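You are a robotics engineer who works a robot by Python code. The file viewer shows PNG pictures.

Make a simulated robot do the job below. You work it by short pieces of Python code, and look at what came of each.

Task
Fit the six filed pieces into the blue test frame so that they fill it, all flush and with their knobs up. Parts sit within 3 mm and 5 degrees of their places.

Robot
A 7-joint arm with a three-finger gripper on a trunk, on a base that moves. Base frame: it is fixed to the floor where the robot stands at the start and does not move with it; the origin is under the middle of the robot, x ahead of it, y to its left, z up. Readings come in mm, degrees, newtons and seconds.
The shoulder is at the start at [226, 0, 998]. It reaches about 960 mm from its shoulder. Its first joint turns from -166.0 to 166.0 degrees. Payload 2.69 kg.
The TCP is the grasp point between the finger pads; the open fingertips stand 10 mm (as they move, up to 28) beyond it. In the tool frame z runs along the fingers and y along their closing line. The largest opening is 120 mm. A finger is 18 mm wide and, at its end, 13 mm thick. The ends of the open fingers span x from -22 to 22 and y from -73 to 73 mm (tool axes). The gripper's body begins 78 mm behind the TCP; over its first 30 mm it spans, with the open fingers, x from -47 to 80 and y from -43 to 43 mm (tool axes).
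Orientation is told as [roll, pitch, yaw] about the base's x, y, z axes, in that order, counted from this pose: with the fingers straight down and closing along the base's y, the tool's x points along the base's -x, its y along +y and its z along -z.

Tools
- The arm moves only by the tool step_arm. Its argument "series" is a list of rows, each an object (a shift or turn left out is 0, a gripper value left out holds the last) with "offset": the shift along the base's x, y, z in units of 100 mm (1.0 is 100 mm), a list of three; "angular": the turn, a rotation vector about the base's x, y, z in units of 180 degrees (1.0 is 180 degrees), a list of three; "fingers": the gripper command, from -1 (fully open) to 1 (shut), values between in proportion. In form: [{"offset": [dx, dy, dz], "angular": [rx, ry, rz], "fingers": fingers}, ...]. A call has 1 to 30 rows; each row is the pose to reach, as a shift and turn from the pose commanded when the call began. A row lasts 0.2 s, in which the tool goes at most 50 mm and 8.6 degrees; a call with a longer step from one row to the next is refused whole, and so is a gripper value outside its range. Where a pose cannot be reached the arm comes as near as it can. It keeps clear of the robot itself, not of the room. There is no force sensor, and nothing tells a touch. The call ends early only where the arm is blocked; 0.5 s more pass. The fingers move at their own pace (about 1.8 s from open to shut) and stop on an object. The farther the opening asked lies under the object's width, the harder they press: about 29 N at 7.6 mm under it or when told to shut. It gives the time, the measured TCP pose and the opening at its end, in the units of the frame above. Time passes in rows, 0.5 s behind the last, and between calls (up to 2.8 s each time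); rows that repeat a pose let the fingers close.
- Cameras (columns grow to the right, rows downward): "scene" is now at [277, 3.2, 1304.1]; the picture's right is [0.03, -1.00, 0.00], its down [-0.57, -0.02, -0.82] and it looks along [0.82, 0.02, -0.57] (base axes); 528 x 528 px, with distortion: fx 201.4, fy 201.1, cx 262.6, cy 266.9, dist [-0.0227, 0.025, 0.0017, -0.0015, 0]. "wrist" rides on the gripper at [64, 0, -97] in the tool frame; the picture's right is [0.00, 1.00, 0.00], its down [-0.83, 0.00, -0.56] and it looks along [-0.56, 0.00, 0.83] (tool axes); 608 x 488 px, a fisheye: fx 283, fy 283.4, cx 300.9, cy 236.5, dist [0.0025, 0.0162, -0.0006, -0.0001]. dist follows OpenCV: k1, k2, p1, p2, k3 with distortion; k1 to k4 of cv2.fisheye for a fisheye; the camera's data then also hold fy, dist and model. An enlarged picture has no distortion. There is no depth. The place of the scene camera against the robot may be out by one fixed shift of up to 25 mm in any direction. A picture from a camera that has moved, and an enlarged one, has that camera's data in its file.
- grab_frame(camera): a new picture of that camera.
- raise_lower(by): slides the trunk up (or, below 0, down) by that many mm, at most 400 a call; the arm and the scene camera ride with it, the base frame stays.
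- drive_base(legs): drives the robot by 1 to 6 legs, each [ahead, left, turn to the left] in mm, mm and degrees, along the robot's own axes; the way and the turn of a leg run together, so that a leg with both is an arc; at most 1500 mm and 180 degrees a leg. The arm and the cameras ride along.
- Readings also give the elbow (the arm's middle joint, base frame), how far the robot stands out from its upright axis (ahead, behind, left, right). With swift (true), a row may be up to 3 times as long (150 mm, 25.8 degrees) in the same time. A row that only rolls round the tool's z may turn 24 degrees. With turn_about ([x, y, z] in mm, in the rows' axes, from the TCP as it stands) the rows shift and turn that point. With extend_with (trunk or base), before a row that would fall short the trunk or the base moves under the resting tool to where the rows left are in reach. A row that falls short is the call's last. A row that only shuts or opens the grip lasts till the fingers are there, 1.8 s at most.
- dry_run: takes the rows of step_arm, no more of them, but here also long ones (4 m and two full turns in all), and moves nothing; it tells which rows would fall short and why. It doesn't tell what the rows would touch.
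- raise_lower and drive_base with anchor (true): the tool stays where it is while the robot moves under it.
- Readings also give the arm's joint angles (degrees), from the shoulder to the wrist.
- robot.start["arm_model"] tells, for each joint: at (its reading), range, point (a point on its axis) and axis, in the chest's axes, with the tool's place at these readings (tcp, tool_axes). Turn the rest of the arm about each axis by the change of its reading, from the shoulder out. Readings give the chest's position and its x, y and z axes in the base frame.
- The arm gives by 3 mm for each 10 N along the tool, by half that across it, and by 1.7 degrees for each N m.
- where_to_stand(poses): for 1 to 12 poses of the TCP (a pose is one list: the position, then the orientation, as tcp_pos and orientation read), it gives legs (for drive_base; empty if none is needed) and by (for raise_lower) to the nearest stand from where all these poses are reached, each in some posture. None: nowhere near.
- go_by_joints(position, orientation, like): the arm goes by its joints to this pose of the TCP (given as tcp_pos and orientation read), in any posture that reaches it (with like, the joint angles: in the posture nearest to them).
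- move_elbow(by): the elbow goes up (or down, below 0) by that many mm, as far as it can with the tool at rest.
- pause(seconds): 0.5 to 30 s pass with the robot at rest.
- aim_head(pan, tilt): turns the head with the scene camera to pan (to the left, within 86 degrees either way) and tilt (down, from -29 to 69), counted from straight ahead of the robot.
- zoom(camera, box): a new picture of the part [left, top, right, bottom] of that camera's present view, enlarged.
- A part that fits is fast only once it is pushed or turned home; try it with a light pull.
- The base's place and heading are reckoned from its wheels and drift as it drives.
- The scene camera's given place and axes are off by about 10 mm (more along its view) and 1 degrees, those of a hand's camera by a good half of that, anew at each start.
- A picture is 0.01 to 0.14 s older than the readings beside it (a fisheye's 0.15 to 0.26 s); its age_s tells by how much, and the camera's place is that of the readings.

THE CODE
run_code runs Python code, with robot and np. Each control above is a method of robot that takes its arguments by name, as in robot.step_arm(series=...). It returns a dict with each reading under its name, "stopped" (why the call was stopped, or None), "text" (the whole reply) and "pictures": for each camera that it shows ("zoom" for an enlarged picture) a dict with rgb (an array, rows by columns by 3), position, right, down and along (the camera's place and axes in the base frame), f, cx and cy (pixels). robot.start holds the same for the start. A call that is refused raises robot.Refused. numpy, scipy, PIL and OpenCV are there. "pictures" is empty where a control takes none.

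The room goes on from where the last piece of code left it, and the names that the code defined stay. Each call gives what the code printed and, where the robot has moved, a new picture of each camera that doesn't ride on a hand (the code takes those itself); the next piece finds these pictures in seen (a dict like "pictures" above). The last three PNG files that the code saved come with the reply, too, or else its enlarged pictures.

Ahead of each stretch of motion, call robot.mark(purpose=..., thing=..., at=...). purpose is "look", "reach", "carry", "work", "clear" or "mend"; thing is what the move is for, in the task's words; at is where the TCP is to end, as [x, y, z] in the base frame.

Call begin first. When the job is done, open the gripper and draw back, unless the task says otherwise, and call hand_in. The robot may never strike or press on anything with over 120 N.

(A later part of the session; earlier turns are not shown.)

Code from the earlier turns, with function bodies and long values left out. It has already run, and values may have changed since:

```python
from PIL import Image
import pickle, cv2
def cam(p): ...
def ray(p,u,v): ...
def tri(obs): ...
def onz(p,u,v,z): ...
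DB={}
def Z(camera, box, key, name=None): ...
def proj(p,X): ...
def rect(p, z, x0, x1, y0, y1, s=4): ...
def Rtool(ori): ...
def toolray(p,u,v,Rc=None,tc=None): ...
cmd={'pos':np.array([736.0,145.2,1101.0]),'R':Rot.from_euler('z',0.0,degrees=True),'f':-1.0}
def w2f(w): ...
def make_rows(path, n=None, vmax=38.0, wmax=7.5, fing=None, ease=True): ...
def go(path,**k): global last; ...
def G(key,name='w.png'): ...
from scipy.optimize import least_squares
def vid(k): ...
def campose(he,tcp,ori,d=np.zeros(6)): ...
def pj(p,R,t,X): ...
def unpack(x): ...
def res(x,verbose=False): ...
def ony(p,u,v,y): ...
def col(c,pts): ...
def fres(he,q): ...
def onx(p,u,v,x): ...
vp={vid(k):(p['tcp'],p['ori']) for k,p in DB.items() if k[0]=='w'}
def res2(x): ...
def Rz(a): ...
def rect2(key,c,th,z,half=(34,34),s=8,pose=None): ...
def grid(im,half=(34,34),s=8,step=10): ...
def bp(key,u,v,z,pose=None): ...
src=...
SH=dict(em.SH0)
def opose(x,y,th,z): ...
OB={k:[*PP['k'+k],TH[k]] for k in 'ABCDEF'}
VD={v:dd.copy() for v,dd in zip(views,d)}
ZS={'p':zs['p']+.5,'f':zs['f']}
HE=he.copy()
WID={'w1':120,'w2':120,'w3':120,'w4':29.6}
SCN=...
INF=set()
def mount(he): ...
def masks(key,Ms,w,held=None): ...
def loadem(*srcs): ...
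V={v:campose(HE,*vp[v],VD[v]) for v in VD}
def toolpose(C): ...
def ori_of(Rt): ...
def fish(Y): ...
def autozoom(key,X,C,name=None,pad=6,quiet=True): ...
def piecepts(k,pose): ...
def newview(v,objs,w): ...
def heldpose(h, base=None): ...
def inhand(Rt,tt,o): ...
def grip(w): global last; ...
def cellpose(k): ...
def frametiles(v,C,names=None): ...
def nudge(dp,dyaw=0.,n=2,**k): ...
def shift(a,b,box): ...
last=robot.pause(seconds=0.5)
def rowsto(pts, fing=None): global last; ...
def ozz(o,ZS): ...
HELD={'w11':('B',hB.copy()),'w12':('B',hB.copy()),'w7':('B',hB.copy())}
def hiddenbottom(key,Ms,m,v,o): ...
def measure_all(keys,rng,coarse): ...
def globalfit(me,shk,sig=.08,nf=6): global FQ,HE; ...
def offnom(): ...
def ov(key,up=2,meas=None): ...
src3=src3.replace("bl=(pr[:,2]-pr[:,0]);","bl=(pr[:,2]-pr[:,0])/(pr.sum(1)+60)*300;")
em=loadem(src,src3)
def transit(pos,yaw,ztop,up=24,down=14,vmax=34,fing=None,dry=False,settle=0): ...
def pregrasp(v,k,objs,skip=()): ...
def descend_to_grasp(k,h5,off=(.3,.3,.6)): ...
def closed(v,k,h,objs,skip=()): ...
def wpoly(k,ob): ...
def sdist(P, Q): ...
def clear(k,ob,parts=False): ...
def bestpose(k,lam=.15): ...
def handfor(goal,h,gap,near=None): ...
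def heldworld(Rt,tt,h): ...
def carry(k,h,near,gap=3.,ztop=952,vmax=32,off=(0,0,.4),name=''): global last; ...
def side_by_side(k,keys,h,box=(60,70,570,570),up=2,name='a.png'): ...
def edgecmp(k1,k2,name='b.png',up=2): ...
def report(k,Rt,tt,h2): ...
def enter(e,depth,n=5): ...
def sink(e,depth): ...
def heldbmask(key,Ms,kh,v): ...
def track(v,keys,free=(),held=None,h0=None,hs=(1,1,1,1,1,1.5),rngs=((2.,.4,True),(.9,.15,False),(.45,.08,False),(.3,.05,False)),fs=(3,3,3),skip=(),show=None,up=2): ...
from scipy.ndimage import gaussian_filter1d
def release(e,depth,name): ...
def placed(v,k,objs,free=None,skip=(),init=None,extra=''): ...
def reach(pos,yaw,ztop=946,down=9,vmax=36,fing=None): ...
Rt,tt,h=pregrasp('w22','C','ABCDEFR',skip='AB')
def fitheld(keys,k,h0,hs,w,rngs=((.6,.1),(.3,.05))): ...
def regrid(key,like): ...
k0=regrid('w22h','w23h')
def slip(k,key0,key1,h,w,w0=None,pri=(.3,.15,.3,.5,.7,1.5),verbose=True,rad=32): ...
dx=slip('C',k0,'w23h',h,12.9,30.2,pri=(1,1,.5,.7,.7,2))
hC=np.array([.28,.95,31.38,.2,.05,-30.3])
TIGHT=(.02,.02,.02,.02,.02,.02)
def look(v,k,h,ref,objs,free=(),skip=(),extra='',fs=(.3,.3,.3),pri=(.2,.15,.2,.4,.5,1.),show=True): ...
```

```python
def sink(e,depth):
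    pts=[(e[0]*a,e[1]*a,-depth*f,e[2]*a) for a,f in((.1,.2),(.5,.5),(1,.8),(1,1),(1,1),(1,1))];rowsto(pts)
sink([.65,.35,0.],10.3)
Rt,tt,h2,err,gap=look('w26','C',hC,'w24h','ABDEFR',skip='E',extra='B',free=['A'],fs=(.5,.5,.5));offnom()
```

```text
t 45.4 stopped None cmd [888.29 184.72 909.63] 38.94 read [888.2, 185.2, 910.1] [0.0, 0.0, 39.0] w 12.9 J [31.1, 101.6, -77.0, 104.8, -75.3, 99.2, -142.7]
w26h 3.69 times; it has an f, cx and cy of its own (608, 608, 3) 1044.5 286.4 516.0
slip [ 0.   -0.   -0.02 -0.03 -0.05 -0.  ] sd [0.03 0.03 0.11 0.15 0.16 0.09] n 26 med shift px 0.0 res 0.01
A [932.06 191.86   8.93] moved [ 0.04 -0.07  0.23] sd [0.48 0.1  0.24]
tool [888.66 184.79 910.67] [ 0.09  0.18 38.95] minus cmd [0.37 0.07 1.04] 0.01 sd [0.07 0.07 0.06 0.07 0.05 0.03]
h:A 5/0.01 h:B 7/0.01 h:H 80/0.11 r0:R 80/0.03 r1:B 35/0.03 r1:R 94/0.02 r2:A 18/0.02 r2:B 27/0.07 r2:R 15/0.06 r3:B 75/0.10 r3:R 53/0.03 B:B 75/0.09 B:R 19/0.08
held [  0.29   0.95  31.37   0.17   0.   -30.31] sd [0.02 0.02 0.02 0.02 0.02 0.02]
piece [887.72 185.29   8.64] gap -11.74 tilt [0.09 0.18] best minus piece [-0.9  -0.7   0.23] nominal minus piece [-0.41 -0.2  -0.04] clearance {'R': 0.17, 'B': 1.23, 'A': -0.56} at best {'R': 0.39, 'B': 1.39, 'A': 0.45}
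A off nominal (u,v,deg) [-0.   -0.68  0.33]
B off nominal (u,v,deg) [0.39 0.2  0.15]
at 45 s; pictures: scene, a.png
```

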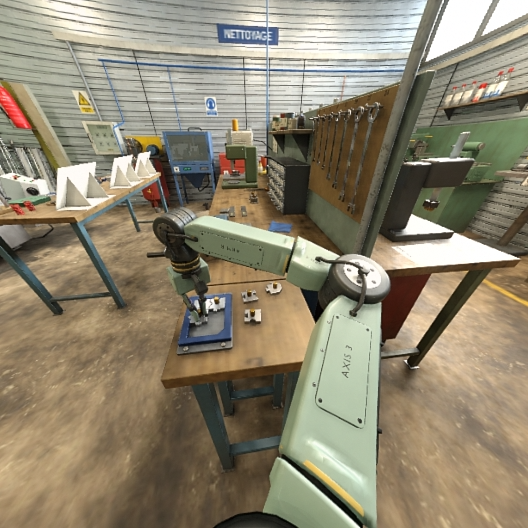

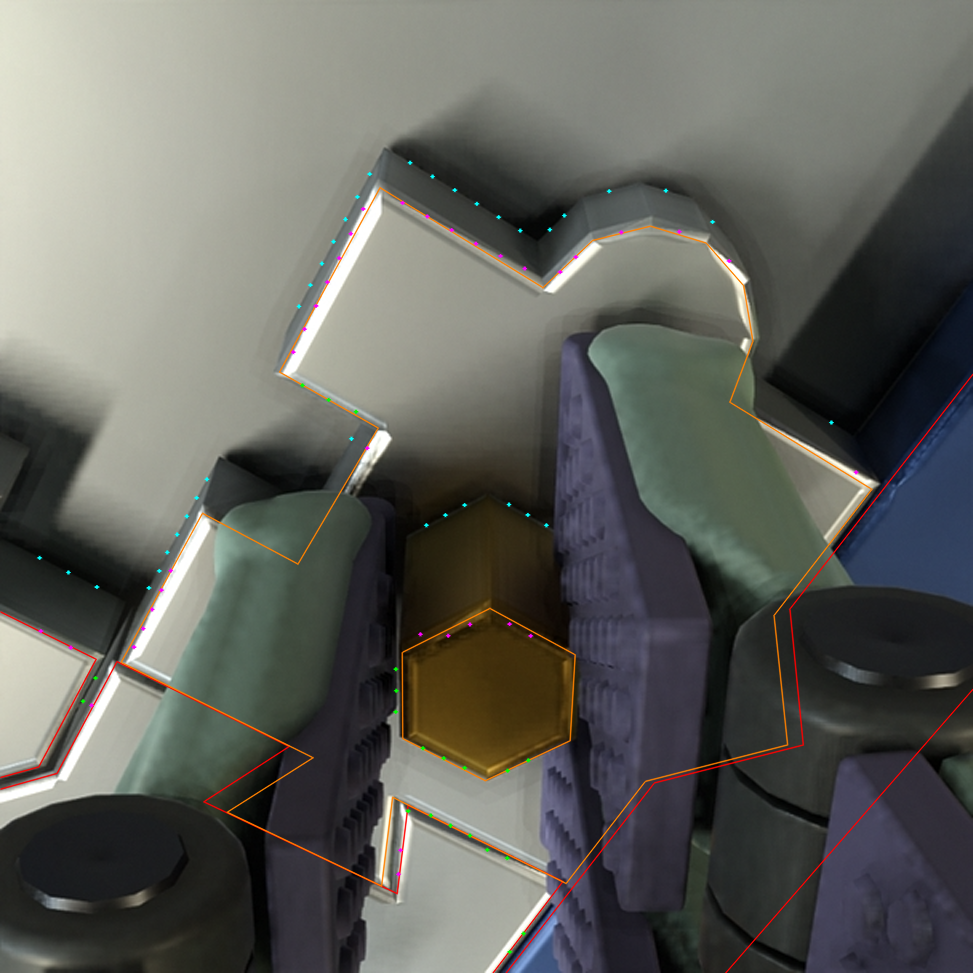

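```python
def letgo(name,w=28):
    robot.mark(purpose='clear',thing=name,at=[float(x) for x in cmd['pos']+[0,0,27]])
    rowsto([(0,0,0,0),(0,0,8,0),(0,0,22,0),(0,0,27,0),(0,0,27,0)],fing=w2f(w))
letgo('filed piece with the dovetail, round and V tabs')
Rt,tt=placed('w27','C','ABCDEFR',skip='E',free=['A','B','C'],extra='AB',init=[887.7,185.3,8.64])
```

```text
t 47.0 stopped None cmd [888.29 184.72 936.63] 38.94 read [887.0, 186.0, 938.7] [0.0, 0.1, 39.0] w 28.0 J [30.8, 103.5, -74.8, 103.2, -73.1, 101.2, -143.0]
w27h 3.89 times; it has an f, cx and cy of its own (608, 608, 3) 1099.9 285.2 613.8
A [932.85 192.43   7.9 ] moved [ 0.79  0.57 -1.03] sd [0.13 0.07 0.19]
B [940.03 145.73   7.65] moved [ 0.16 -0.46 -1.1 ] sd [0.08 0.06 0.13]
C [887.7  185.54   8.35] moved [ 0.    0.24 -0.29] sd [0.06 0.07 0.11]
tool [887.52 184.66 934.65] [ 0.03  0.18 38.93] minus cmd [-0.77 -0.06 -1.99] -0.02 sd [0.09 0.12 0.07 0.08 0.06 0.03]
h:A 14/0.03 h:B 7/0.30 h:C 87/0.07 h:R 6/0.06 r0:C 70/0.07 r0:R 79/0.02 r1:B 20/0.10 r1:C 37/0.11 r1:R 85/0.02 r2:A 36/0.16 r2:B 25/0.27 r2:C 57/0.08 r2:R 26/0.08 r3:B 67/0.16 r3:C 10/0.10 r3:R 51/0.02 A:A 36/0.11 A:B 9/0.24 A:C 29/0.06 A:R 11/0.04 B:B 67/0.16 B:R 17/0.01
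A off nominal (u,v,deg) [-0.45  0.19 -0.7 ]
B off nominal (u,v,deg) [ 0.86  0.3  -0.95]
C off nominal (u,v,deg) [-0.39  0.45 -0.25]
at 47 s; pictures: scene, a.png
```

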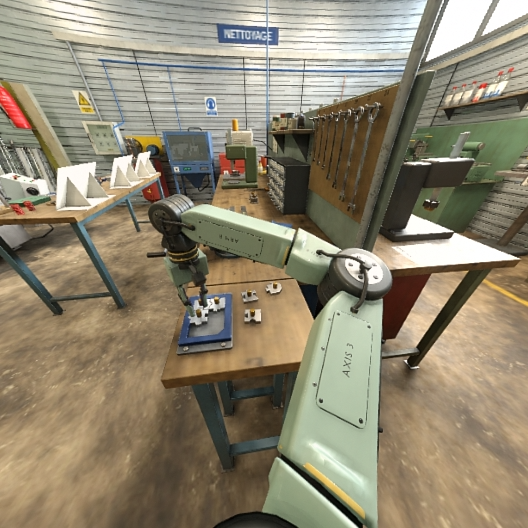

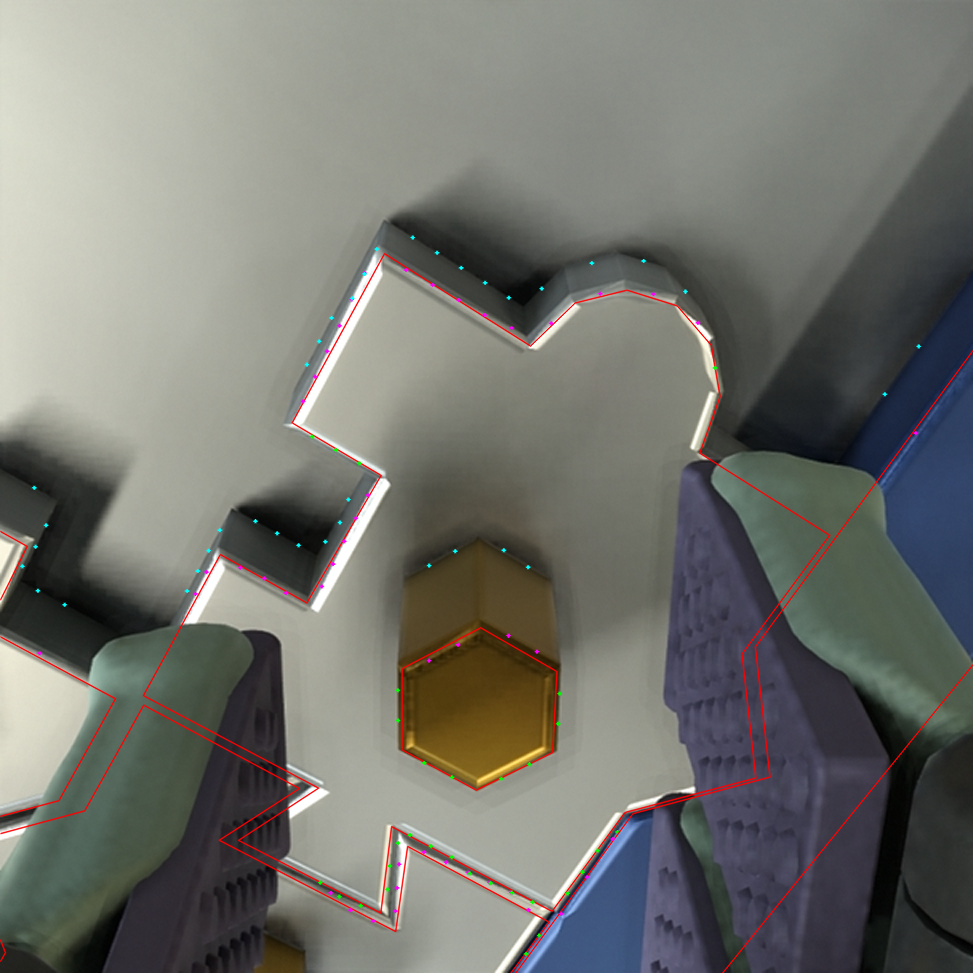

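```python
OB['B']=[939.86,146.19,8.75];OB['A']=[932.6,192.1,8.6]
ks=['w27h','w27A','w27B']+['w27r%d'%i for i in range(4)]
track('w27',ks,free=['A','B','C'],skip='E',fs=(.5,.5,.6),rngs=((.5,.1,False),(.35,.06,False),(.3,.05,False)),show=[('w27B','a.png'),('w27A','b.png')],up=1.8);offnom()
```

```text
A [933.14 192.9    9.13] moved [0.54 0.8  0.53] sd [0.13 0.07 0.19]
B [940.06 145.69   7.58] moved [ 0.2  -0.5  -1.17] sd [0.08 0.06 0.12]
C [887.7  185.55   8.34] moved [ 0.    0.   -0.01] sd [0.06 0.07 0.11]
tool [887.53 184.67 934.64] [ 0.03  0.19 38.92] minus cmd [-0.76 -0.06 -1.99] -0.02 sd [0.09 0.12 0.07 0.08 0.06 0.03]
h:A 14/0.05 h:B 7/0.31 h:C 87/0.08 h:R 6/0.06 A:A 36/0.16 A:B 9/0.25 A:C 29/0.06 A:R 11/0.03 B:B 67/0.14 B:R 17/0.02 r0:C 70/0.08 r0:R 79/0.02 r1:B 20/0.12 r1:C 37/0.11 r1:R 85/0.02 r2:A 36/0.05 r2:B 25/0.27 r2:C 57/0.08 r2:R 26/0.09 r3:B 66/0.15 r3:C 10/0.10 r3:R 51/0.02
A off nominal (u,v,deg) [-0.88  0.54  0.52]
B off nominal (u,v,deg) [ 0.91  0.33 -1.02]
C off nominal (u,v,deg) [-0.4   0.45 -0.26]
at 47 s; pictures: a.png, b.png
```

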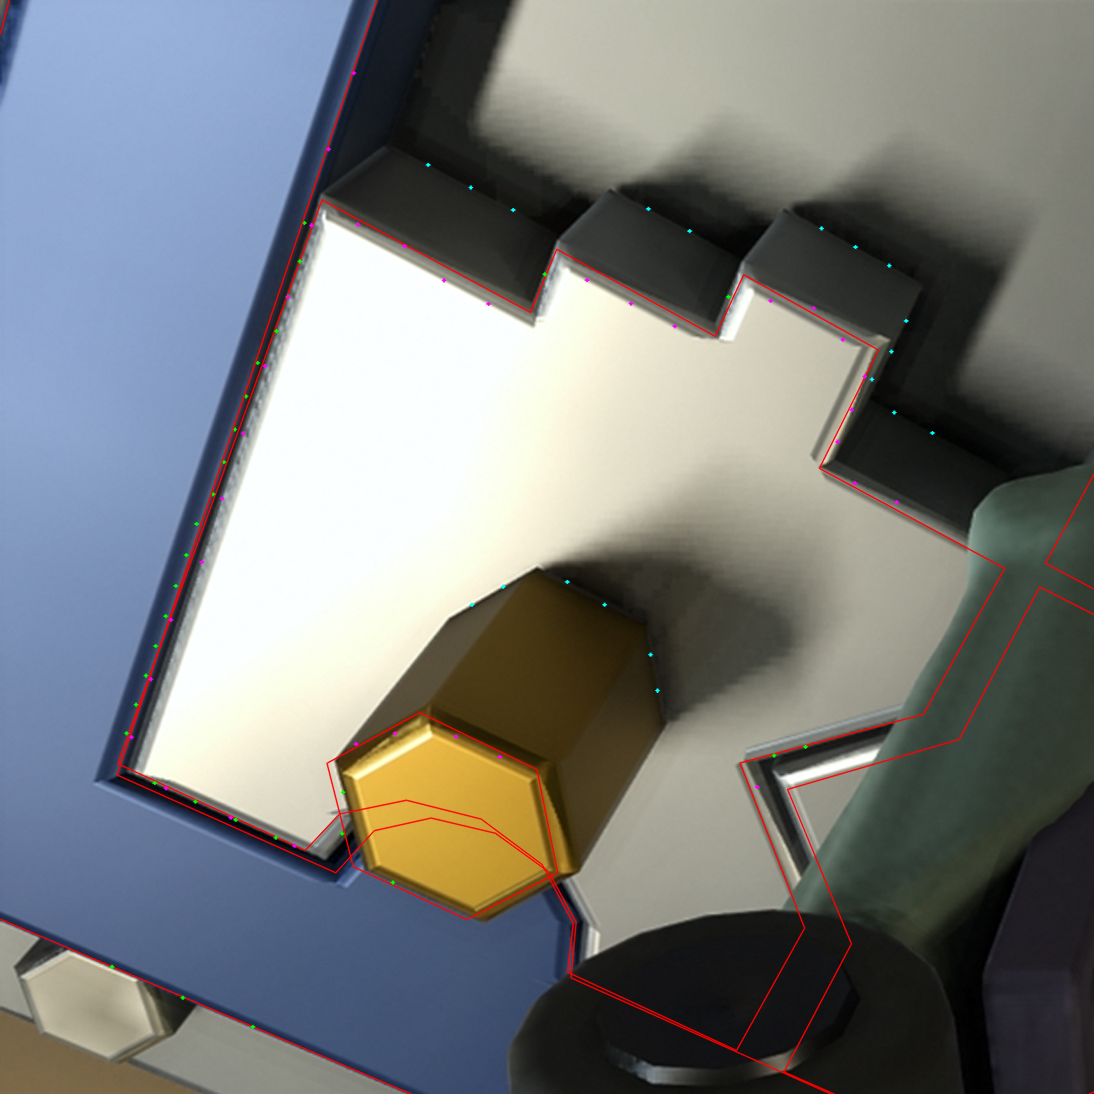

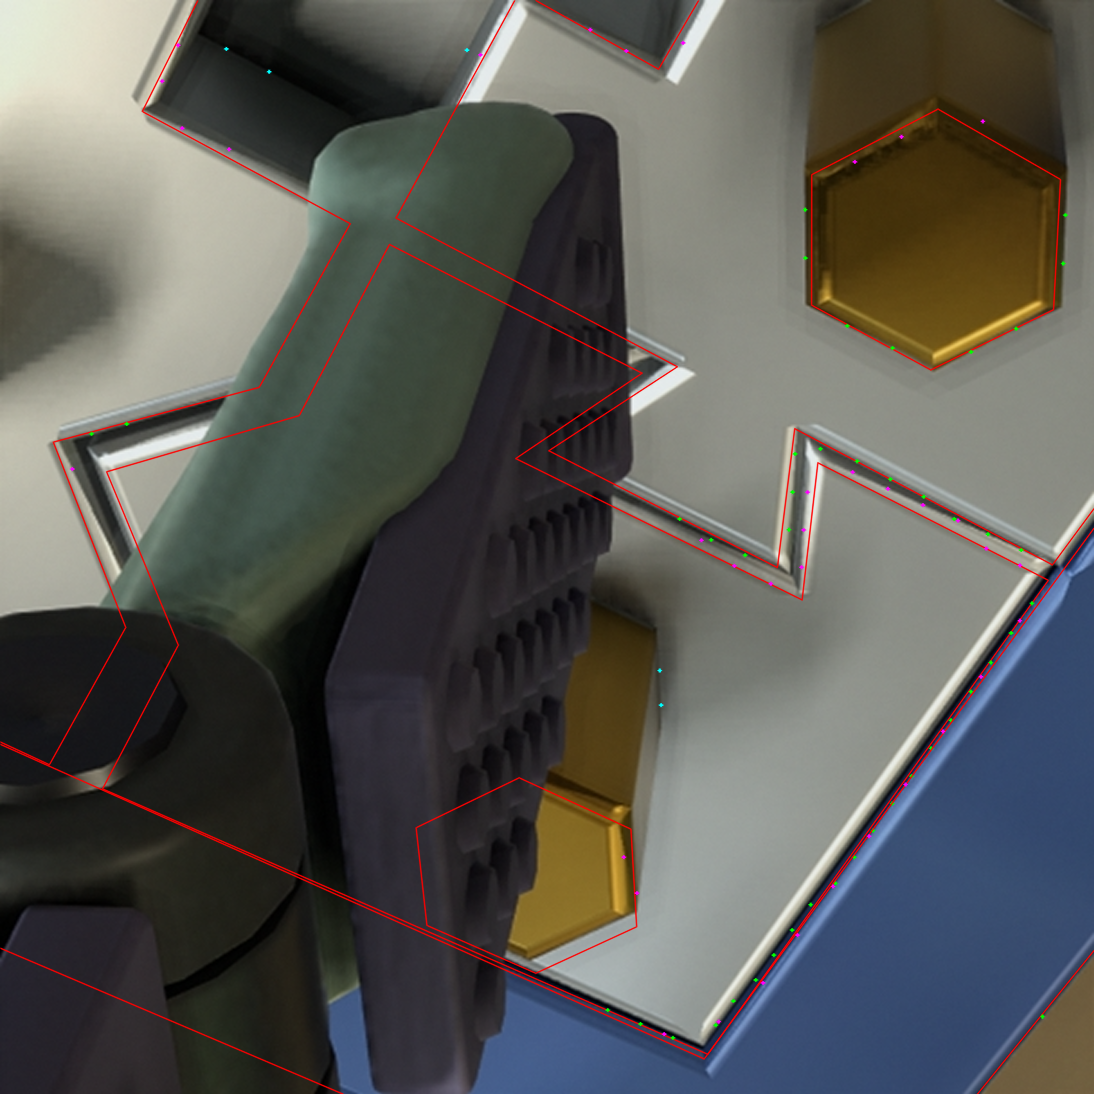

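```python
src4=src3.replace("nobottom=False,bmask=None):","nobottom=False,bmask=None,tight=()):")
src4=src4.replace("st=step*(2 if k=='R' else 1);","st=step*(2 if k=='R' else (.6 if ids[e]==1 else 1));")
src4=src4.replace("""                if ty==0 and k!='R' and not coarse: j=len(pk)-1
""","""                if ty==0 and e in tight:
                    lum=gaussian_filter1d(pr.sum(1),1.);jm=5+int(np.argmin(lum[5:]+np.maximum(0,np.abs(ds[5:]/sc-.3)-.3)*60));neg=[a for a,j in enumerate(pk) if gd[j].sum()<0 and j<=jm]
                    if not neg: continue
                    j=neg[-1]
                elif ty==0 and k!='R' and not coarse: j=len(pk)-1
""").replace("                if ty==1 and abs(wid)<1.5: wt=.3\n","                if ty==1 and abs(wid)<1.5: wt=.3\n                if e in tight: wt*=.4\n")
em=loadem(src,src4);_measure=em.measure
def tightedges(k,present):
    P=em.outline(k,SH);E=np.roll(P,-1,0)-P;N=np.c_[E[:,1],-E[:,0]]/np.linalg.norm(E,axis=1)[:,None]
    Q=(np.c_[P+E/2+N*1.6,np.zeros(len(P))]@Rz(OB['R'][2]-90).T)[:,:2]+cellpose(k)[:2]
    occ=sdist(Q,wpoly('R',OB['R']))>0
    for o in present:
        if o!=k and o in INF: occ|=sdist(Q,wpoly(o,cellpose(o)))<0
    return set(np.where(occ)[0].tolist())
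def track(v,keys,free=(),held=None,h0=None,hs=(1,1,1,1,1,1.5),rngs=((2.,.4,True),(.9,.15,False),(.45,.08,False),(.3,.05,False)),fs=(3,3,3),skip=(),show=None,up=2):
    d=VD[v].copy();O={o:np.array(OB[o],float) for o in free};O0={o:O[o].copy() for o in free};h=None if held is None else np.array(h0,float)
    Rc,tc=mount(HE);objs=[o for o in SCN[v] if o not in skip];L={k:em.lines(k,SH)[0] for k in 'ABCDEFR'}
    def state(x):
        C=campose(HE,*vp[v],x[:6]);Ms={}
        for o in SCN[v]:
            ob=x[6+3*list(free).index(o):][:3] if o in free else OB[o];Ms[o]=em.rel(C,opose(*ob,ozz(o,ZS)))
        H=None if held is None else em.rel((Rc,tc),heldpose(x[-6:]))
        return Ms,H
    x=np.concatenate([d]+[O[o] for o in free]+([h] if held else []))
    TE={o:tightedges(o,SCN[v]) if o in INF else () for o in objs}
    for it,(rng,sig,co) in enumerate(rngs):
        Ms,H=state(x);me={};low=False
        if held:
            w_,gap,_=heldworld(*toolpose(campose(HE,*vp[v],x[:6])),x[-6:]);low=gap<.5 and w_[1]>100
        for key in keys:
            m,km,kh=masks(key,Ms,WID[v],None if held is None else (held,H))
            for o in objs:
                if o!='R' and DB[key]['f']<500: continue
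                if o in INF and co: continue
                a=em.measure(DB[key],o[0],Ms[o],SH,m,km,min(rng,.6) if o in INF else rng,coarse=co,bmask=hiddenbottom(key,Ms,m,v,o) if (o=='R' or o in INF) else None,tight=TE[o])
                if len(a)>=5: me[(key,o)]=a
            if held and key[len(v)]=='h':
                k2=np.zeros_like(m);em.fingermask(k2,DB[key],WID[v]+4,Rc,tc)
                a=em.measure(DB[key],held,H,SH,kh,k2,min(rng,max(.3,3*hs[0])),coarse=co and hs[0]>.3,step=2.,bmask=heldbmask(key,Ms,kh,v) if low else None)
                if len(a)>=5: me[(key,'H')]=a
        def f(x,parts=False):
            Ms,H=state(x);r=[x[:3]/1.5,x[3:6]/.2]+[(x[6+3*i:9+3*i]-O0[o])/fs for i,o in enumerate(free)]
            if held: r.append((x[-6:]-h0)/hs)
            pr={}
            for (key,o),m in me.items():
                e=em.eres(DB[key],L[held if o=='H' else o[0]],H if o=='H' else Ms[o],m);pr[(key,o)]=e
                e=e/np.hypot(sig,.5/m[:,5]);r.append(np.sign(e)*np.sqrt(2*np.log1p(e*e/2))*m[:,4]*.5)
            return pr if parts else np.concatenate(r)
        s=least_squares(f,x,max_nfev=15,x_scale='jac');x=s.x
    pr=f(x,True);sd=np.sqrt(np.diag(np.linalg.inv(s.jac.T@s.jac)))
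    VD[v]=x[:6].copy();V[v]=campose(HE,*vp[v],VD[v])
    for i,o in enumerate(free): OB[o]=list(x[6+3*i:9+3*i]);print(o,x[6+3*i:9+3*i],'moved',x[6+3*i:9+3*i]-O0[o],'sd',sd[6+3*i:9+3*i])
    Rt,tt=toolpose(V[v]);print('tool',tt,ori_of(Rt),'minus cmd',tt-cmd['pos'],round((ori_of(Rt)[2]-cmd['yaw']+180)%360-180,2),'sd',sd[:6])
    print(' '.join('%s:%s %d/%.2f'%(k[0][len(v):],k[1],len(e),np.median(np.abs(e[me[k][:,1]<2])) if (me[k][:,1]<2).any() else -1) for k,e in pr.items()))
    if held: print('held',x[-6:],'sd',sd[-6:]);HELD[v]=(held,x[-6:].copy())
    Ms,H=state(x)
    for key,name in (show or []):
        p=DB[key];im=cv2.resize(p['rgb'],None,fx=up,fy=up,interpolation=cv2.INTER_CUBIC)
        for o in SCN[v]: em.draw(im,p,o[0],Ms[o],SH,up=up,m=me.get((key,o)),col=(255,0,0))
        if held: em.draw(im,p,held,H,SH,up=up,m=me.get((key,'H')),col=(255,128,0))
        Image.fromarray(im).save(name)
    return Rt,tt,(x[-6:].copy() if held else None)
OB['B']=[939.86,146.19,8.75];OB['A']=[932.6,192.1,8.6]
track('w27',ks,free=['A','B','C'],skip='E',fs=(.5,.5,.6),rngs=((.6,.1,False),(.45,.06,False),(.35,.05,False)),show=[('w27B','a.png'),('w27A','b.png')],up=1.8);offnom()
```

```text
A [932.6  192.04   8.71] moved [-0.   -0.06  0.11] sd [0.15 0.09 0.39]
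B [939.76 146.15   8.61] moved [-0.1  -0.04 -0.14] sd [0.07 0.07 0.15]
C [887.63 185.48   8.53] moved [-0.07 -0.06  0.19] sd [0.07 0.07 0.15]
tool [887.44 184.59 934.68] [ 0.04  0.1  38.92] minus cmd [-0.85 -0.14 -1.95] -0.02 sd [0.09 0.12 0.06 0.08 0.06 0.03]
h:A 14/0.25 h:B 7/0.01 h:C 103/0.05 h:R 6/0.06 A:A 41/0.09 A:B 9/0.04 A:C 41/0.05 A:R 11/0.08 B:B 81/0.05 B:R 17/0.04 r0:C 86/0.06 r0:R 79/0.03 r1:B 20/0.02 r1:C 37/0.15 r1:R 84/0.02 r2:A 41/0.05 r2:B 27/0.02 r2:C 72/0.04 r2:R 26/0.03 r3:A 5/0.06 r3:B 81/0.06 r3:C 10/0.09 r3:R 51/0.02
A off nominal (u,v,deg) [-0.1  -0.12  0.1 ]
B off nominal (u,v,deg) [0.41 0.09 0.01]
C off nominal (u,v,deg) [-0.34  0.37 -0.07]
at 47 s; pictures: a.png, b.png
```

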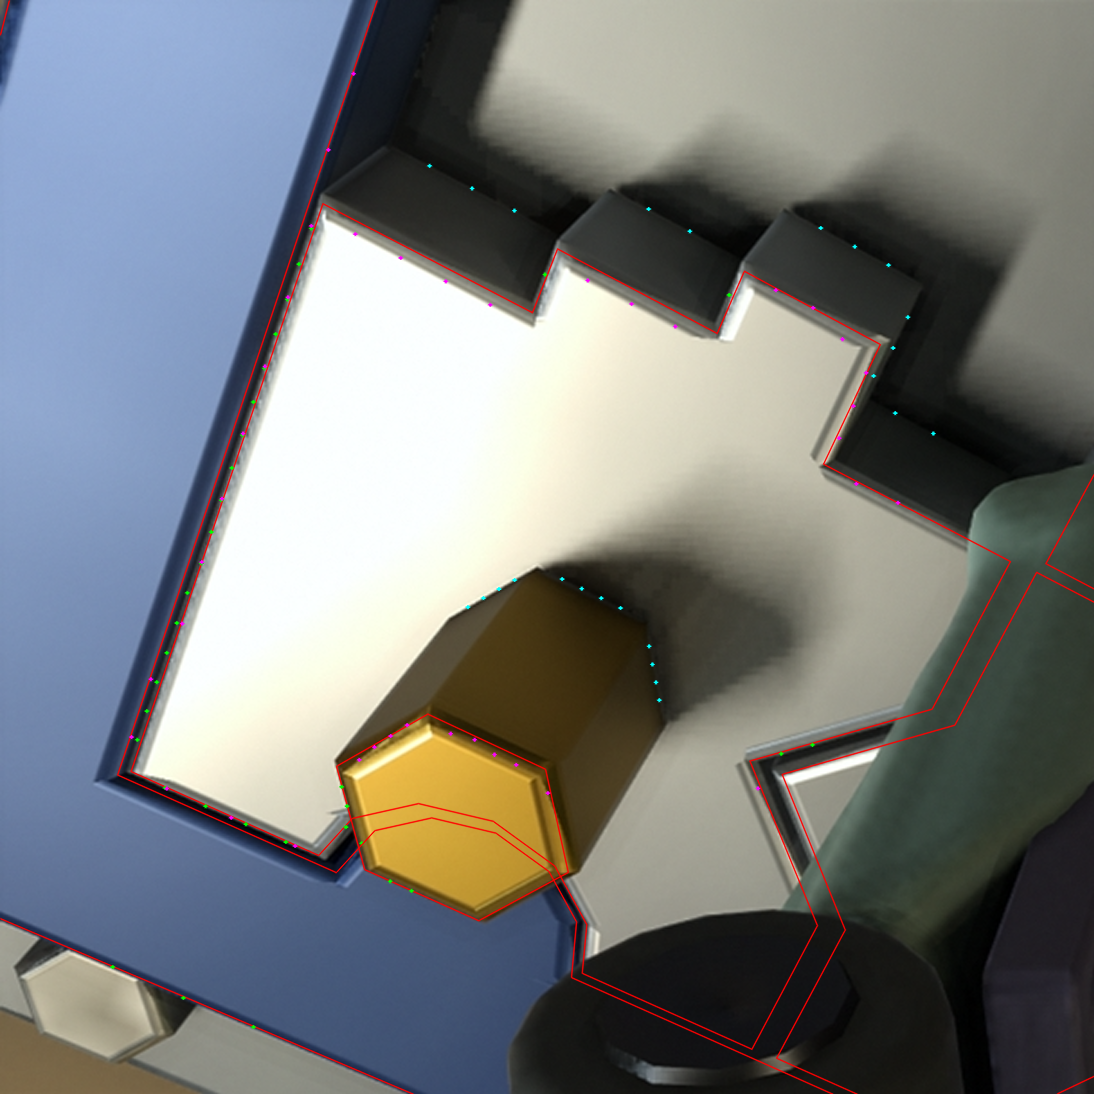

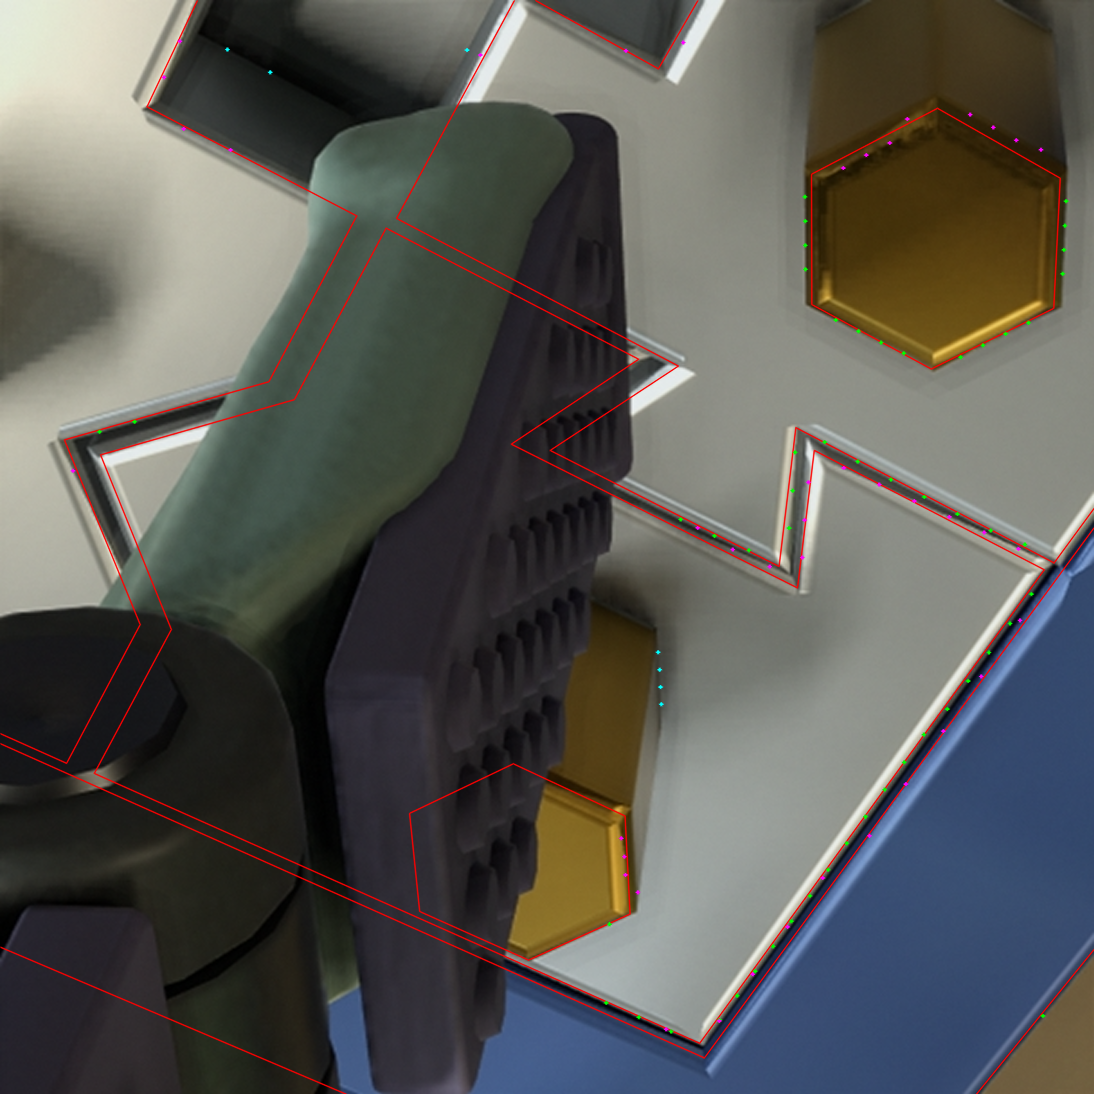

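```python
yD=OB['D'][2]+360-149.5;print(yD)
robot.mark(purpose='reach',thing='filed piece with the round notch and dovetail slot',at=[float(OB['D'][0]),float(OB['D'][1]),902.5])
reach([OB['D'][0],OB['D'][1],926],yD,ztop=943,fing=w2f(30))
Rt,tt,h=pregrasp('w28','D','ABCDEFR',skip='ABC');h[5]=(h[5]+180)%360-180;print(h)
```

```text
33.32906697476099
8 every row is in reach
t 48.9 stopped None cmd [900.2   36.84 926.  ] 33.33 read [899.6, 37.0, 925.9] [0.0, 0.2, 33.5] w 29.9 J [52.1, 103.3, -74.7, 108.5, -72.1, 99.8, -153.6]
w28h 2.94 times; it has an f, cx and cy of its own (608, 608, 3) 832.6 289.0 516.5
D [ 900.09   36.82 -177.52] moved [-0.11 -0.03 -0.35] sd [0.09 0.08 0.25]
tool [899.05  36.66 927.65] [ 0.09  0.13 33.5 ] minus cmd [-1.15 -0.18  1.65] 0.17 sd [0.1  0.08 0.1  0.05 0.07 0.02]
h:D 95/0.07 h:F 13/0.03 f:R 121/0.09 E:E 100/0.04 F:F 60/0.08
in tool frame [  -1.08   -0.53   56.63    0.09   -0.13 -211.02]
[ -1.08  -0.53  56.63   0.09  -0.13 148.98]
at 49 s; pictures: scene, w.png, a.png
```

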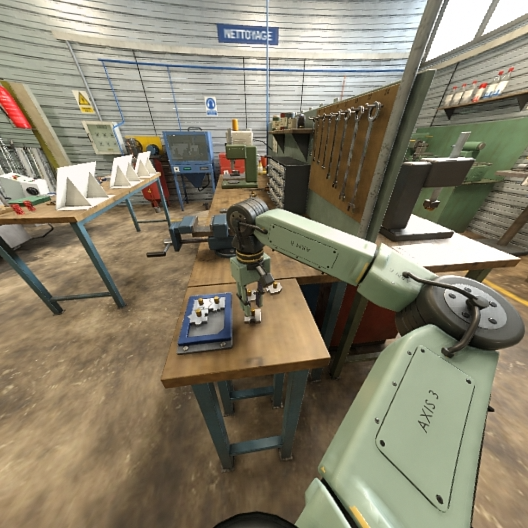

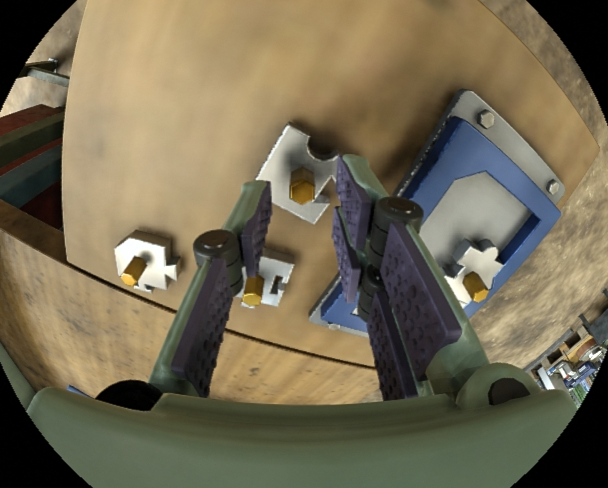

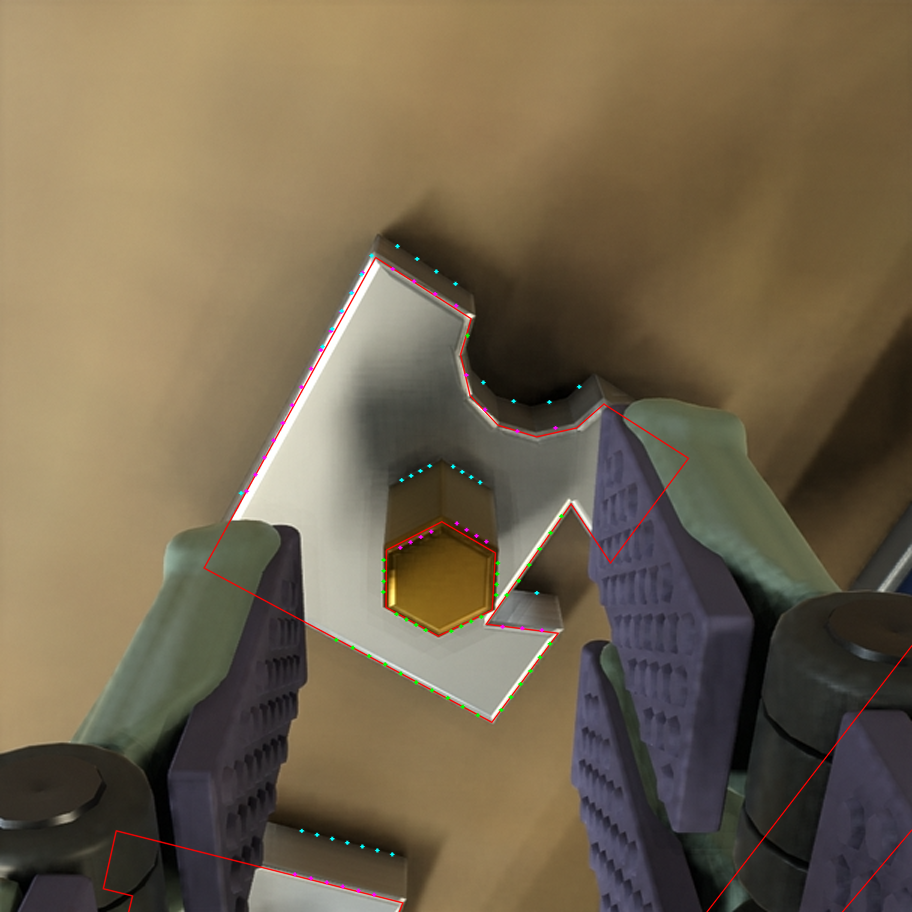

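```python
def pregrasp(v,k,objs,skip=(),fs=(3,3,3),box=[215,85,395,265]):
    C=newview(v,objs,last['width']);G(v,None)
    Z('wrist',box,v+'h');ks=[v+'h']
    X=np.array([(u,w_,0) for u in np.linspace(-66,66,5) for w_ in np.linspace(-88,88,5)])@opose(*OB['R'],ZS['f'])[0].T+opose(*OB['R'],ZS['f'])[1]
    Y=(X-C[1])@C[0];ok=np.degrees(np.arctan2(np.hypot(Y[:,0],Y[:,1]),Y[:,2]))<58
    if ok.sum()>=3: ks+=[q for q in [autozoom(v+'f',X[ok],C)] if q]
    for o in objs:
        if o in(k,'R') or o in INF or o in skip: continue
        X=piecepts(o,opose(*OB[o],ZS['p']));Y=(X-C[1])@C[0]
        if np.degrees(np.arctan2(np.hypot(Y[:,0],Y[:,1]),Y[:,2])).max()<58: ks+=[q for q in [autozoom(v+o,X,C)] if q]
    Rt,tt,_=track(v,ks,free=[k],show=[(v+'h','b.png')],skip=skip,up=1.5,fs=fs)
    h=inhand(Rt,tt,k);h[5]=(h[5]+180)%360-180;print('in tool frame',h);return Rt,tt,h
def grasp(v0,v1,k,h5,objs,skip,off=(0,0,.5)):
    descend_to_grasp(k,h5,off=off)
    Rt,tt,h=pregrasp(v0,k,objs,skip=skip,fs=(1,1,.25),box=[230,110,380,260]);w0=last['width']
    if not(np.abs(h[:2]-[.5,.8]).max()<2 and 30<h[2]<34.5): print('NOT CENTRED');return h,None
    Rt,tt,hk=closed(v1,k,h,objs,skip=skip);print('piece top z',(tt+Rt@hk[:3])[2],'on table',ZS['p'])
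    hf=inhand(Rt,tt,k);print('flat',fitheld([v1+'h'],k,np.r_[hk[:2],hf[2:5],hk[5]],np.array([1,1,.1,.15,.15,1.5]),last['width']))
    h1=h+slip(k,v0+'h',v1+'h',h,last['width'],w0,pri=(1.5,1.5,1.5,.5,.5,2),rad=44);print('by difference',h1);edgecmp(v0+'h',v1+'h',up=1.5)
    return h,h1
OB['D'][2]=-177.28
h,hD=grasp('w29','w30','D',149.5,'ABCDEFR','ABC')
```

```text
t 50.2 stopped None cmd [900.95  36.42 902.01] 33.22 read [901.6, 37.2, 902.0] [0.0, 0.2, 33.5] w 29.9 J [52.0, 101.6, -76.9, 109.8, -74.4, 98.1, -153.2]
w29h 3.69 times; it has an f, cx and cy of its own (608, 608, 3) 1044.5 286.4 516.0
D [ 900.12   36.94 -177.58] moved [ 0.03  0.13 -0.3 ] sd [0.09 0.08 0.17]
tool [900.89  36.25 902.31] [ 0.04  0.21 33.47] minus cmd [-0.06 -0.17  0.3 ] 0.25 sd [0.07 0.06 0.09 0.05 0.06 0.02]
h:D 80/0.09 f:R 119/0.08 E:E 95/0.04 F:F 61/0.09
in tool frame [  0.14   0.98  31.3    0.04  -0.21 148.96]
stopped None read [901.6, 37.3, 901.8] [0.0, 0.2, 33.5] w 13.1
51.1
w30h 3.69 times; it has an f, cx and cy of its own (608, 608, 3) 1044.5 286.4 516.0
tool [900.64  37.05 902.65] [ 0.16  0.31 33.53] minus cmd [-0.31  0.63  0.64] 0.31 sd [0.15 0.24 0.24 0.08 0.1  0.09]
h:H 86/0.04 E:E 126/0.05 F:F 22/0.07
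held [  1.09   0.94  30.38  -0.58  -0.73 149.6 ] sd [0.16 0.1  0.33 0.35 0.28 0.33]
piece top z 872.278832634916 on table 871.0118911427454
flat (array([  0.52,   0.72,  31.62,   0.11,  -0.27, 148.58]), np.float64(4.91), 88)
slip [ 0.57 -0.02 -0.25 -0.15 -0.1   0.45] sd [0.04 0.04 0.1  0.17 0.09 0.1 ] n 28 med shift px 2.75 res 0.05
by difference [  0.71   0.96  31.05  -0.11  -0.31 149.41]
at 51 s; pictures: scene, a.png, b.png
```

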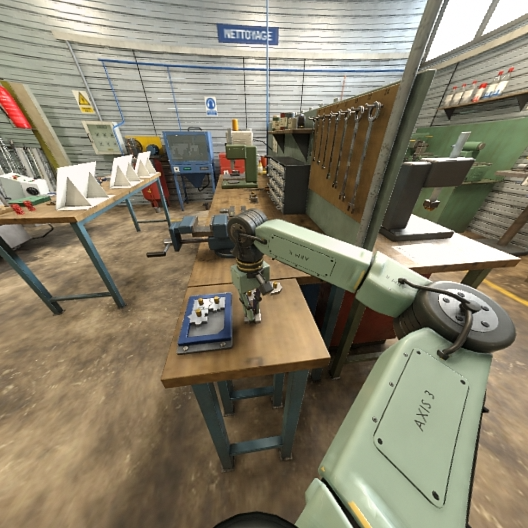

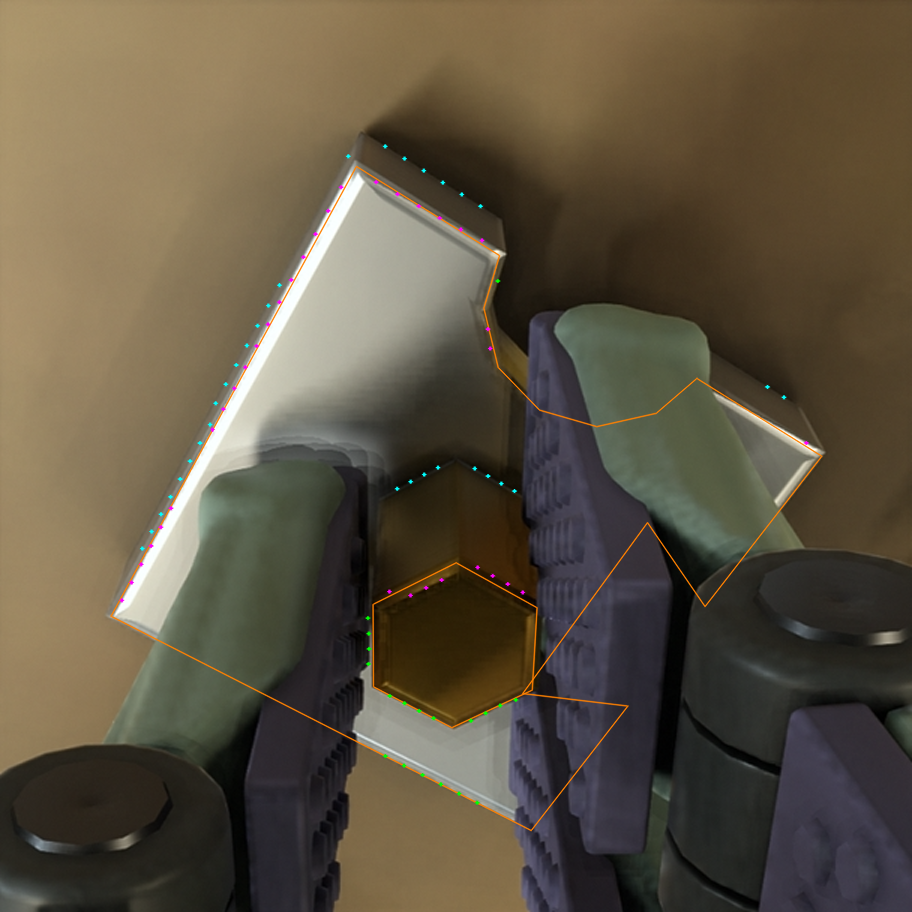

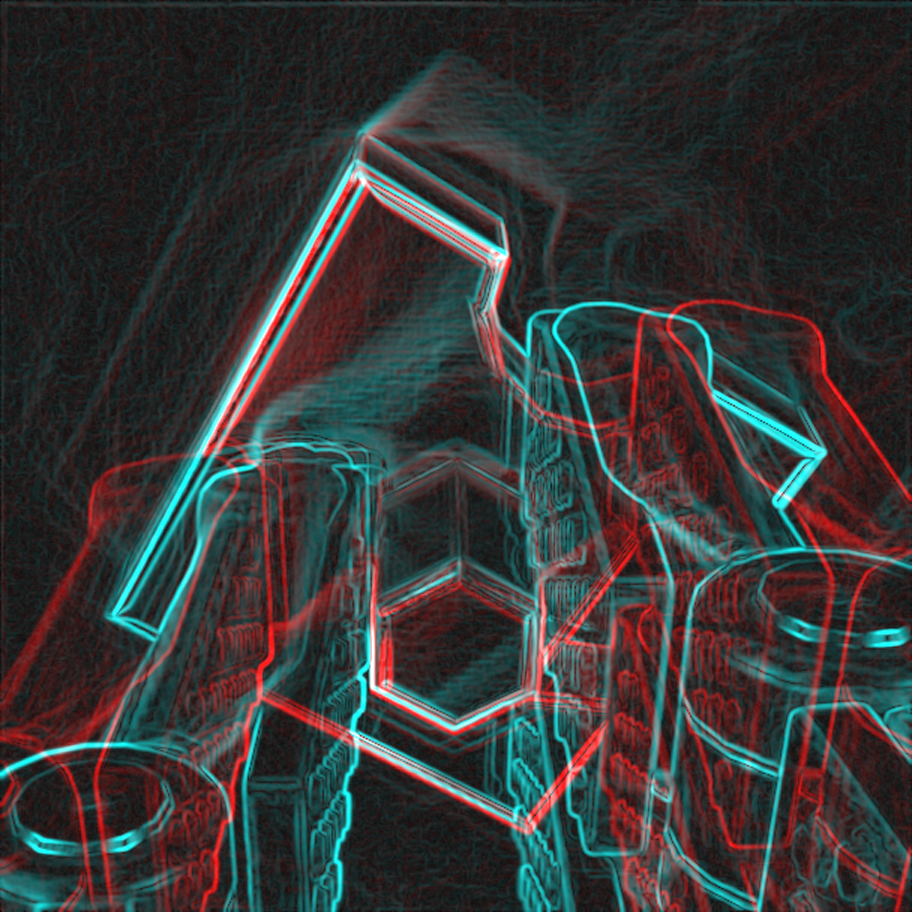

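```python
hD=np.array([.72,.96,31.05,-.1,-.3,149.55])
OB['D1']=list(OB['D'])
for v in SCN: SCN[v]=[('D1' if o=='D' else o) for o in SCN[v]]
def carry(k,h,near,gap=2.6,ztop=953,off=(0.05,0,.8),name='',dry=False,goal=None):
    g=bestpose(k) if goal is None else goal;pos,yaw=handfor(g,h,gap,near);pos=pos-np.array(off);yaw-=.08;print('goal',g,'minus nominal',g-cellpose(k),clear(k,g,True),'hand',pos,yaw)
    p0=cmd['pos'].copy();y0=cmd['yaw'];L=np.linalg.norm((pos-p0)[:2])
    n=int(max(np.ceil(abs(yaw-y0)/8.3)+1,np.ceil(L/26)+1,6))
    v=np.ones(n);v[0]=.5;v[-1]=.5;fy=np.cumsum(v)/v.sum()
    s=np.arange(1,n+1)/n;s=np.clip((s-1/n)/(1-1/n),0,1);fp=.5*s+.5*s*s*(3-2*s)
    z=np.minimum(ztop,np.minimum(p0[2]+26+fp*L*1.3+np.arange(n)*6,pos[2]+20+(1-fp)*L*.8))
    Q=[np.r_[p0+[0,0,9],y0]]+[np.r_[p0[:2]+(pos-p0)[:2]*a,zz,y0+(yaw-y0)*b] for a,b,zz in zip(fp,fy,z)]+[np.r_[pos+[0,0,dz],yaw] for dz in (10,3.5,.8,0,0)]
    Q=np.array(Q);pts=[np.r_[q[:3]-p0,q[3]-y0] for q in Q]
    t=robot.dry_run(series=[{'offset':[float(x)/100 for x in p[:3]],'angular':[0.,0.,float(p[3])/180]} for p in pts])['text'];print(len(pts),t)
    if dry or 'every row is in reach' not in t: print(Q);return
    robot.mark(purpose='carry',thing=name,at=[float(pos[0]),float(pos[1]),float(pos[2]-gap-12)])
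    rowsto(pts);return Q
carry('D',hD,-141,dry=True)
```

```text
goal [841.88 178.31   8.72] minus nominal [-0.02  0.09  0.12] {'R': 0.42, 'C': 0.46, 'B': 40.09, 'A': 46.4} hand [840.67 178.6  923.9 ] -140.9089455202277
28 every row is in reach
[[ 900.95   36.42  911.01   33.22]
 [ 900.95   36.42  928.01   29.07]
 [ 899.31   40.28  939.45   20.78]
 [ 897.31   45.    952.13   12.49]
 [ 894.97   50.52  953.      4.2 ]
 [ 892.34   56.72  953.     -4.09]
 [ 889.46   63.52  953.    -12.39]
 [ 886.36   70.83  953.    -20.68]
 [ 883.09   78.55  953.    -28.97]
 [ 879.68   86.59  953.    -37.26]
 [ 876.17   94.87  953.    -45.55]
 [ 872.6   103.28  953.    -53.84]
 [ 869.01  111.74  953.    -62.14]
 [ 865.45  120.15  953.    -70.43]
 [ 861.94  128.43  953.    -78.72]
 [ 858.53  136.47  953.    -87.01]
 [ 855.25  144.2   953.    -95.3 ]
 [ 852.16  151.5   953.   -103.6 ]
 [ 849.27  158.3   953.   -111.89]
 [ 846.64  164.51  953.   -120.18]
 [ 844.3   170.02  951.36 -128.47]
 [ 842.3   174.75  947.25 -136.76]
 [ 840.67  178.6   943.9  -140.91]
 [ 840.67  178.6   933.9  -140.91]
 [ 840.67  178.6   927.4  -140.91]
 [ 840.67  178.6   924.7  -140.91]
 [ 840.67  178.6   923.9  -140.91]
 [ 840.67  178.6   923.9  -140.91]]
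at 51 s; pictures: scene
```

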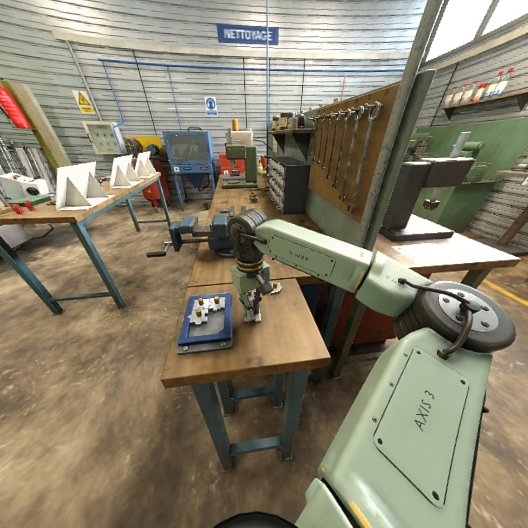

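```python
Q=carry('D',hD,-141,name='filed piece with the round notch and dovetail slot, to the near left corner of the test frame')
NOSLIP=(1e-3,)*6
Rt,tt,h2,err,gap=look('w31','D',hD,'w30h','ABCEFR',skip='EF',free=['C'],extra='C',pri=NOSLIP,fs=(.1,.1,.15));offnom();edgecmp('w30h','w31h',up=1.5)
```

```text
goal [841.88 178.31   8.72] minus nominal [-0.02  0.09  0.12] {'R': 0.42, 'C': 0.46, 'B': 40.09, 'A': 46.4} hand [840.67 178.6  923.9 ] -140.9089455202277
28 every row is in reach
t 56.9 stopped None cmd [840.67 178.6  923.9 ] -140.91 read [839.1, 178.0, 923.4] [0.1, -0.1, -140.6] w 13.1 J [36.1, 110.0, -77.7, 112.9, -66.7, 93.1, 40.2]
w31h 3.69 times; it has an f, cx and cy of its own (608, 608, 3) 1044.5 286.4 516.0
slip [-0.  0. -0.  0.  0. -0.] sd [0. 0. 0. 0. 0. 0.] n 12 med shift px 7.375 res 7.37
C [887.55 185.49   8.67] moved [-0.08  0.01  0.14] sd [0.05 0.04 0.11]
tool [841.44 179.17 924.25] [   0.08   -0.13 -140.53] minus cmd [0.77 0.57 0.35] 0.38 sd [0.07 0.06 0.09 0.05 0.05 0.03]
h:C 31/0.03 h:R 8/0.00 h:H 91/0.17 r0:A 7/0.05 r0:C 76/0.10 r0:R 29/0.02 r1:B 21/0.02 r1:C 36/0.03 r1:R 25/0.02 r2:A 107/0.10 r2:B 106/0.10 r2:C 95/0.19 r2:R 72/0.05 r3:R 95/0.03 C:A 49/0.05 C:B 25/0.02 C:C 96/0.11 C:R 16/0.14
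held [  0.71   0.95  31.05  -0.1   -0.3  149.55] sd [0.02 0.02 0.02 0.02 0.02 0.02]
piece [842.53 178.73   9.02] gap 2.15 tilt [0.22 0.41] best minus piece [-0.65 -0.42 -0.31] nominal minus piece [-0.64 -0.51 -0.42] clearance {'R': -0.01, 'C': 0.04, 'B': 39.47, 'A': 45.57} at best {'R': 0.43, 'C': 0.47, 'B': 40.09, 'A': 46.4}
A off nominal (u,v,deg) [-0.1  -0.12  0.1 ]
B off nominal (u,v,deg) [0.41 0.09 0.01]
C off nominal (u,v,deg) [-0.37  0.3   0.07]
at 57 s; pictures: scene, a.png, b.png
```

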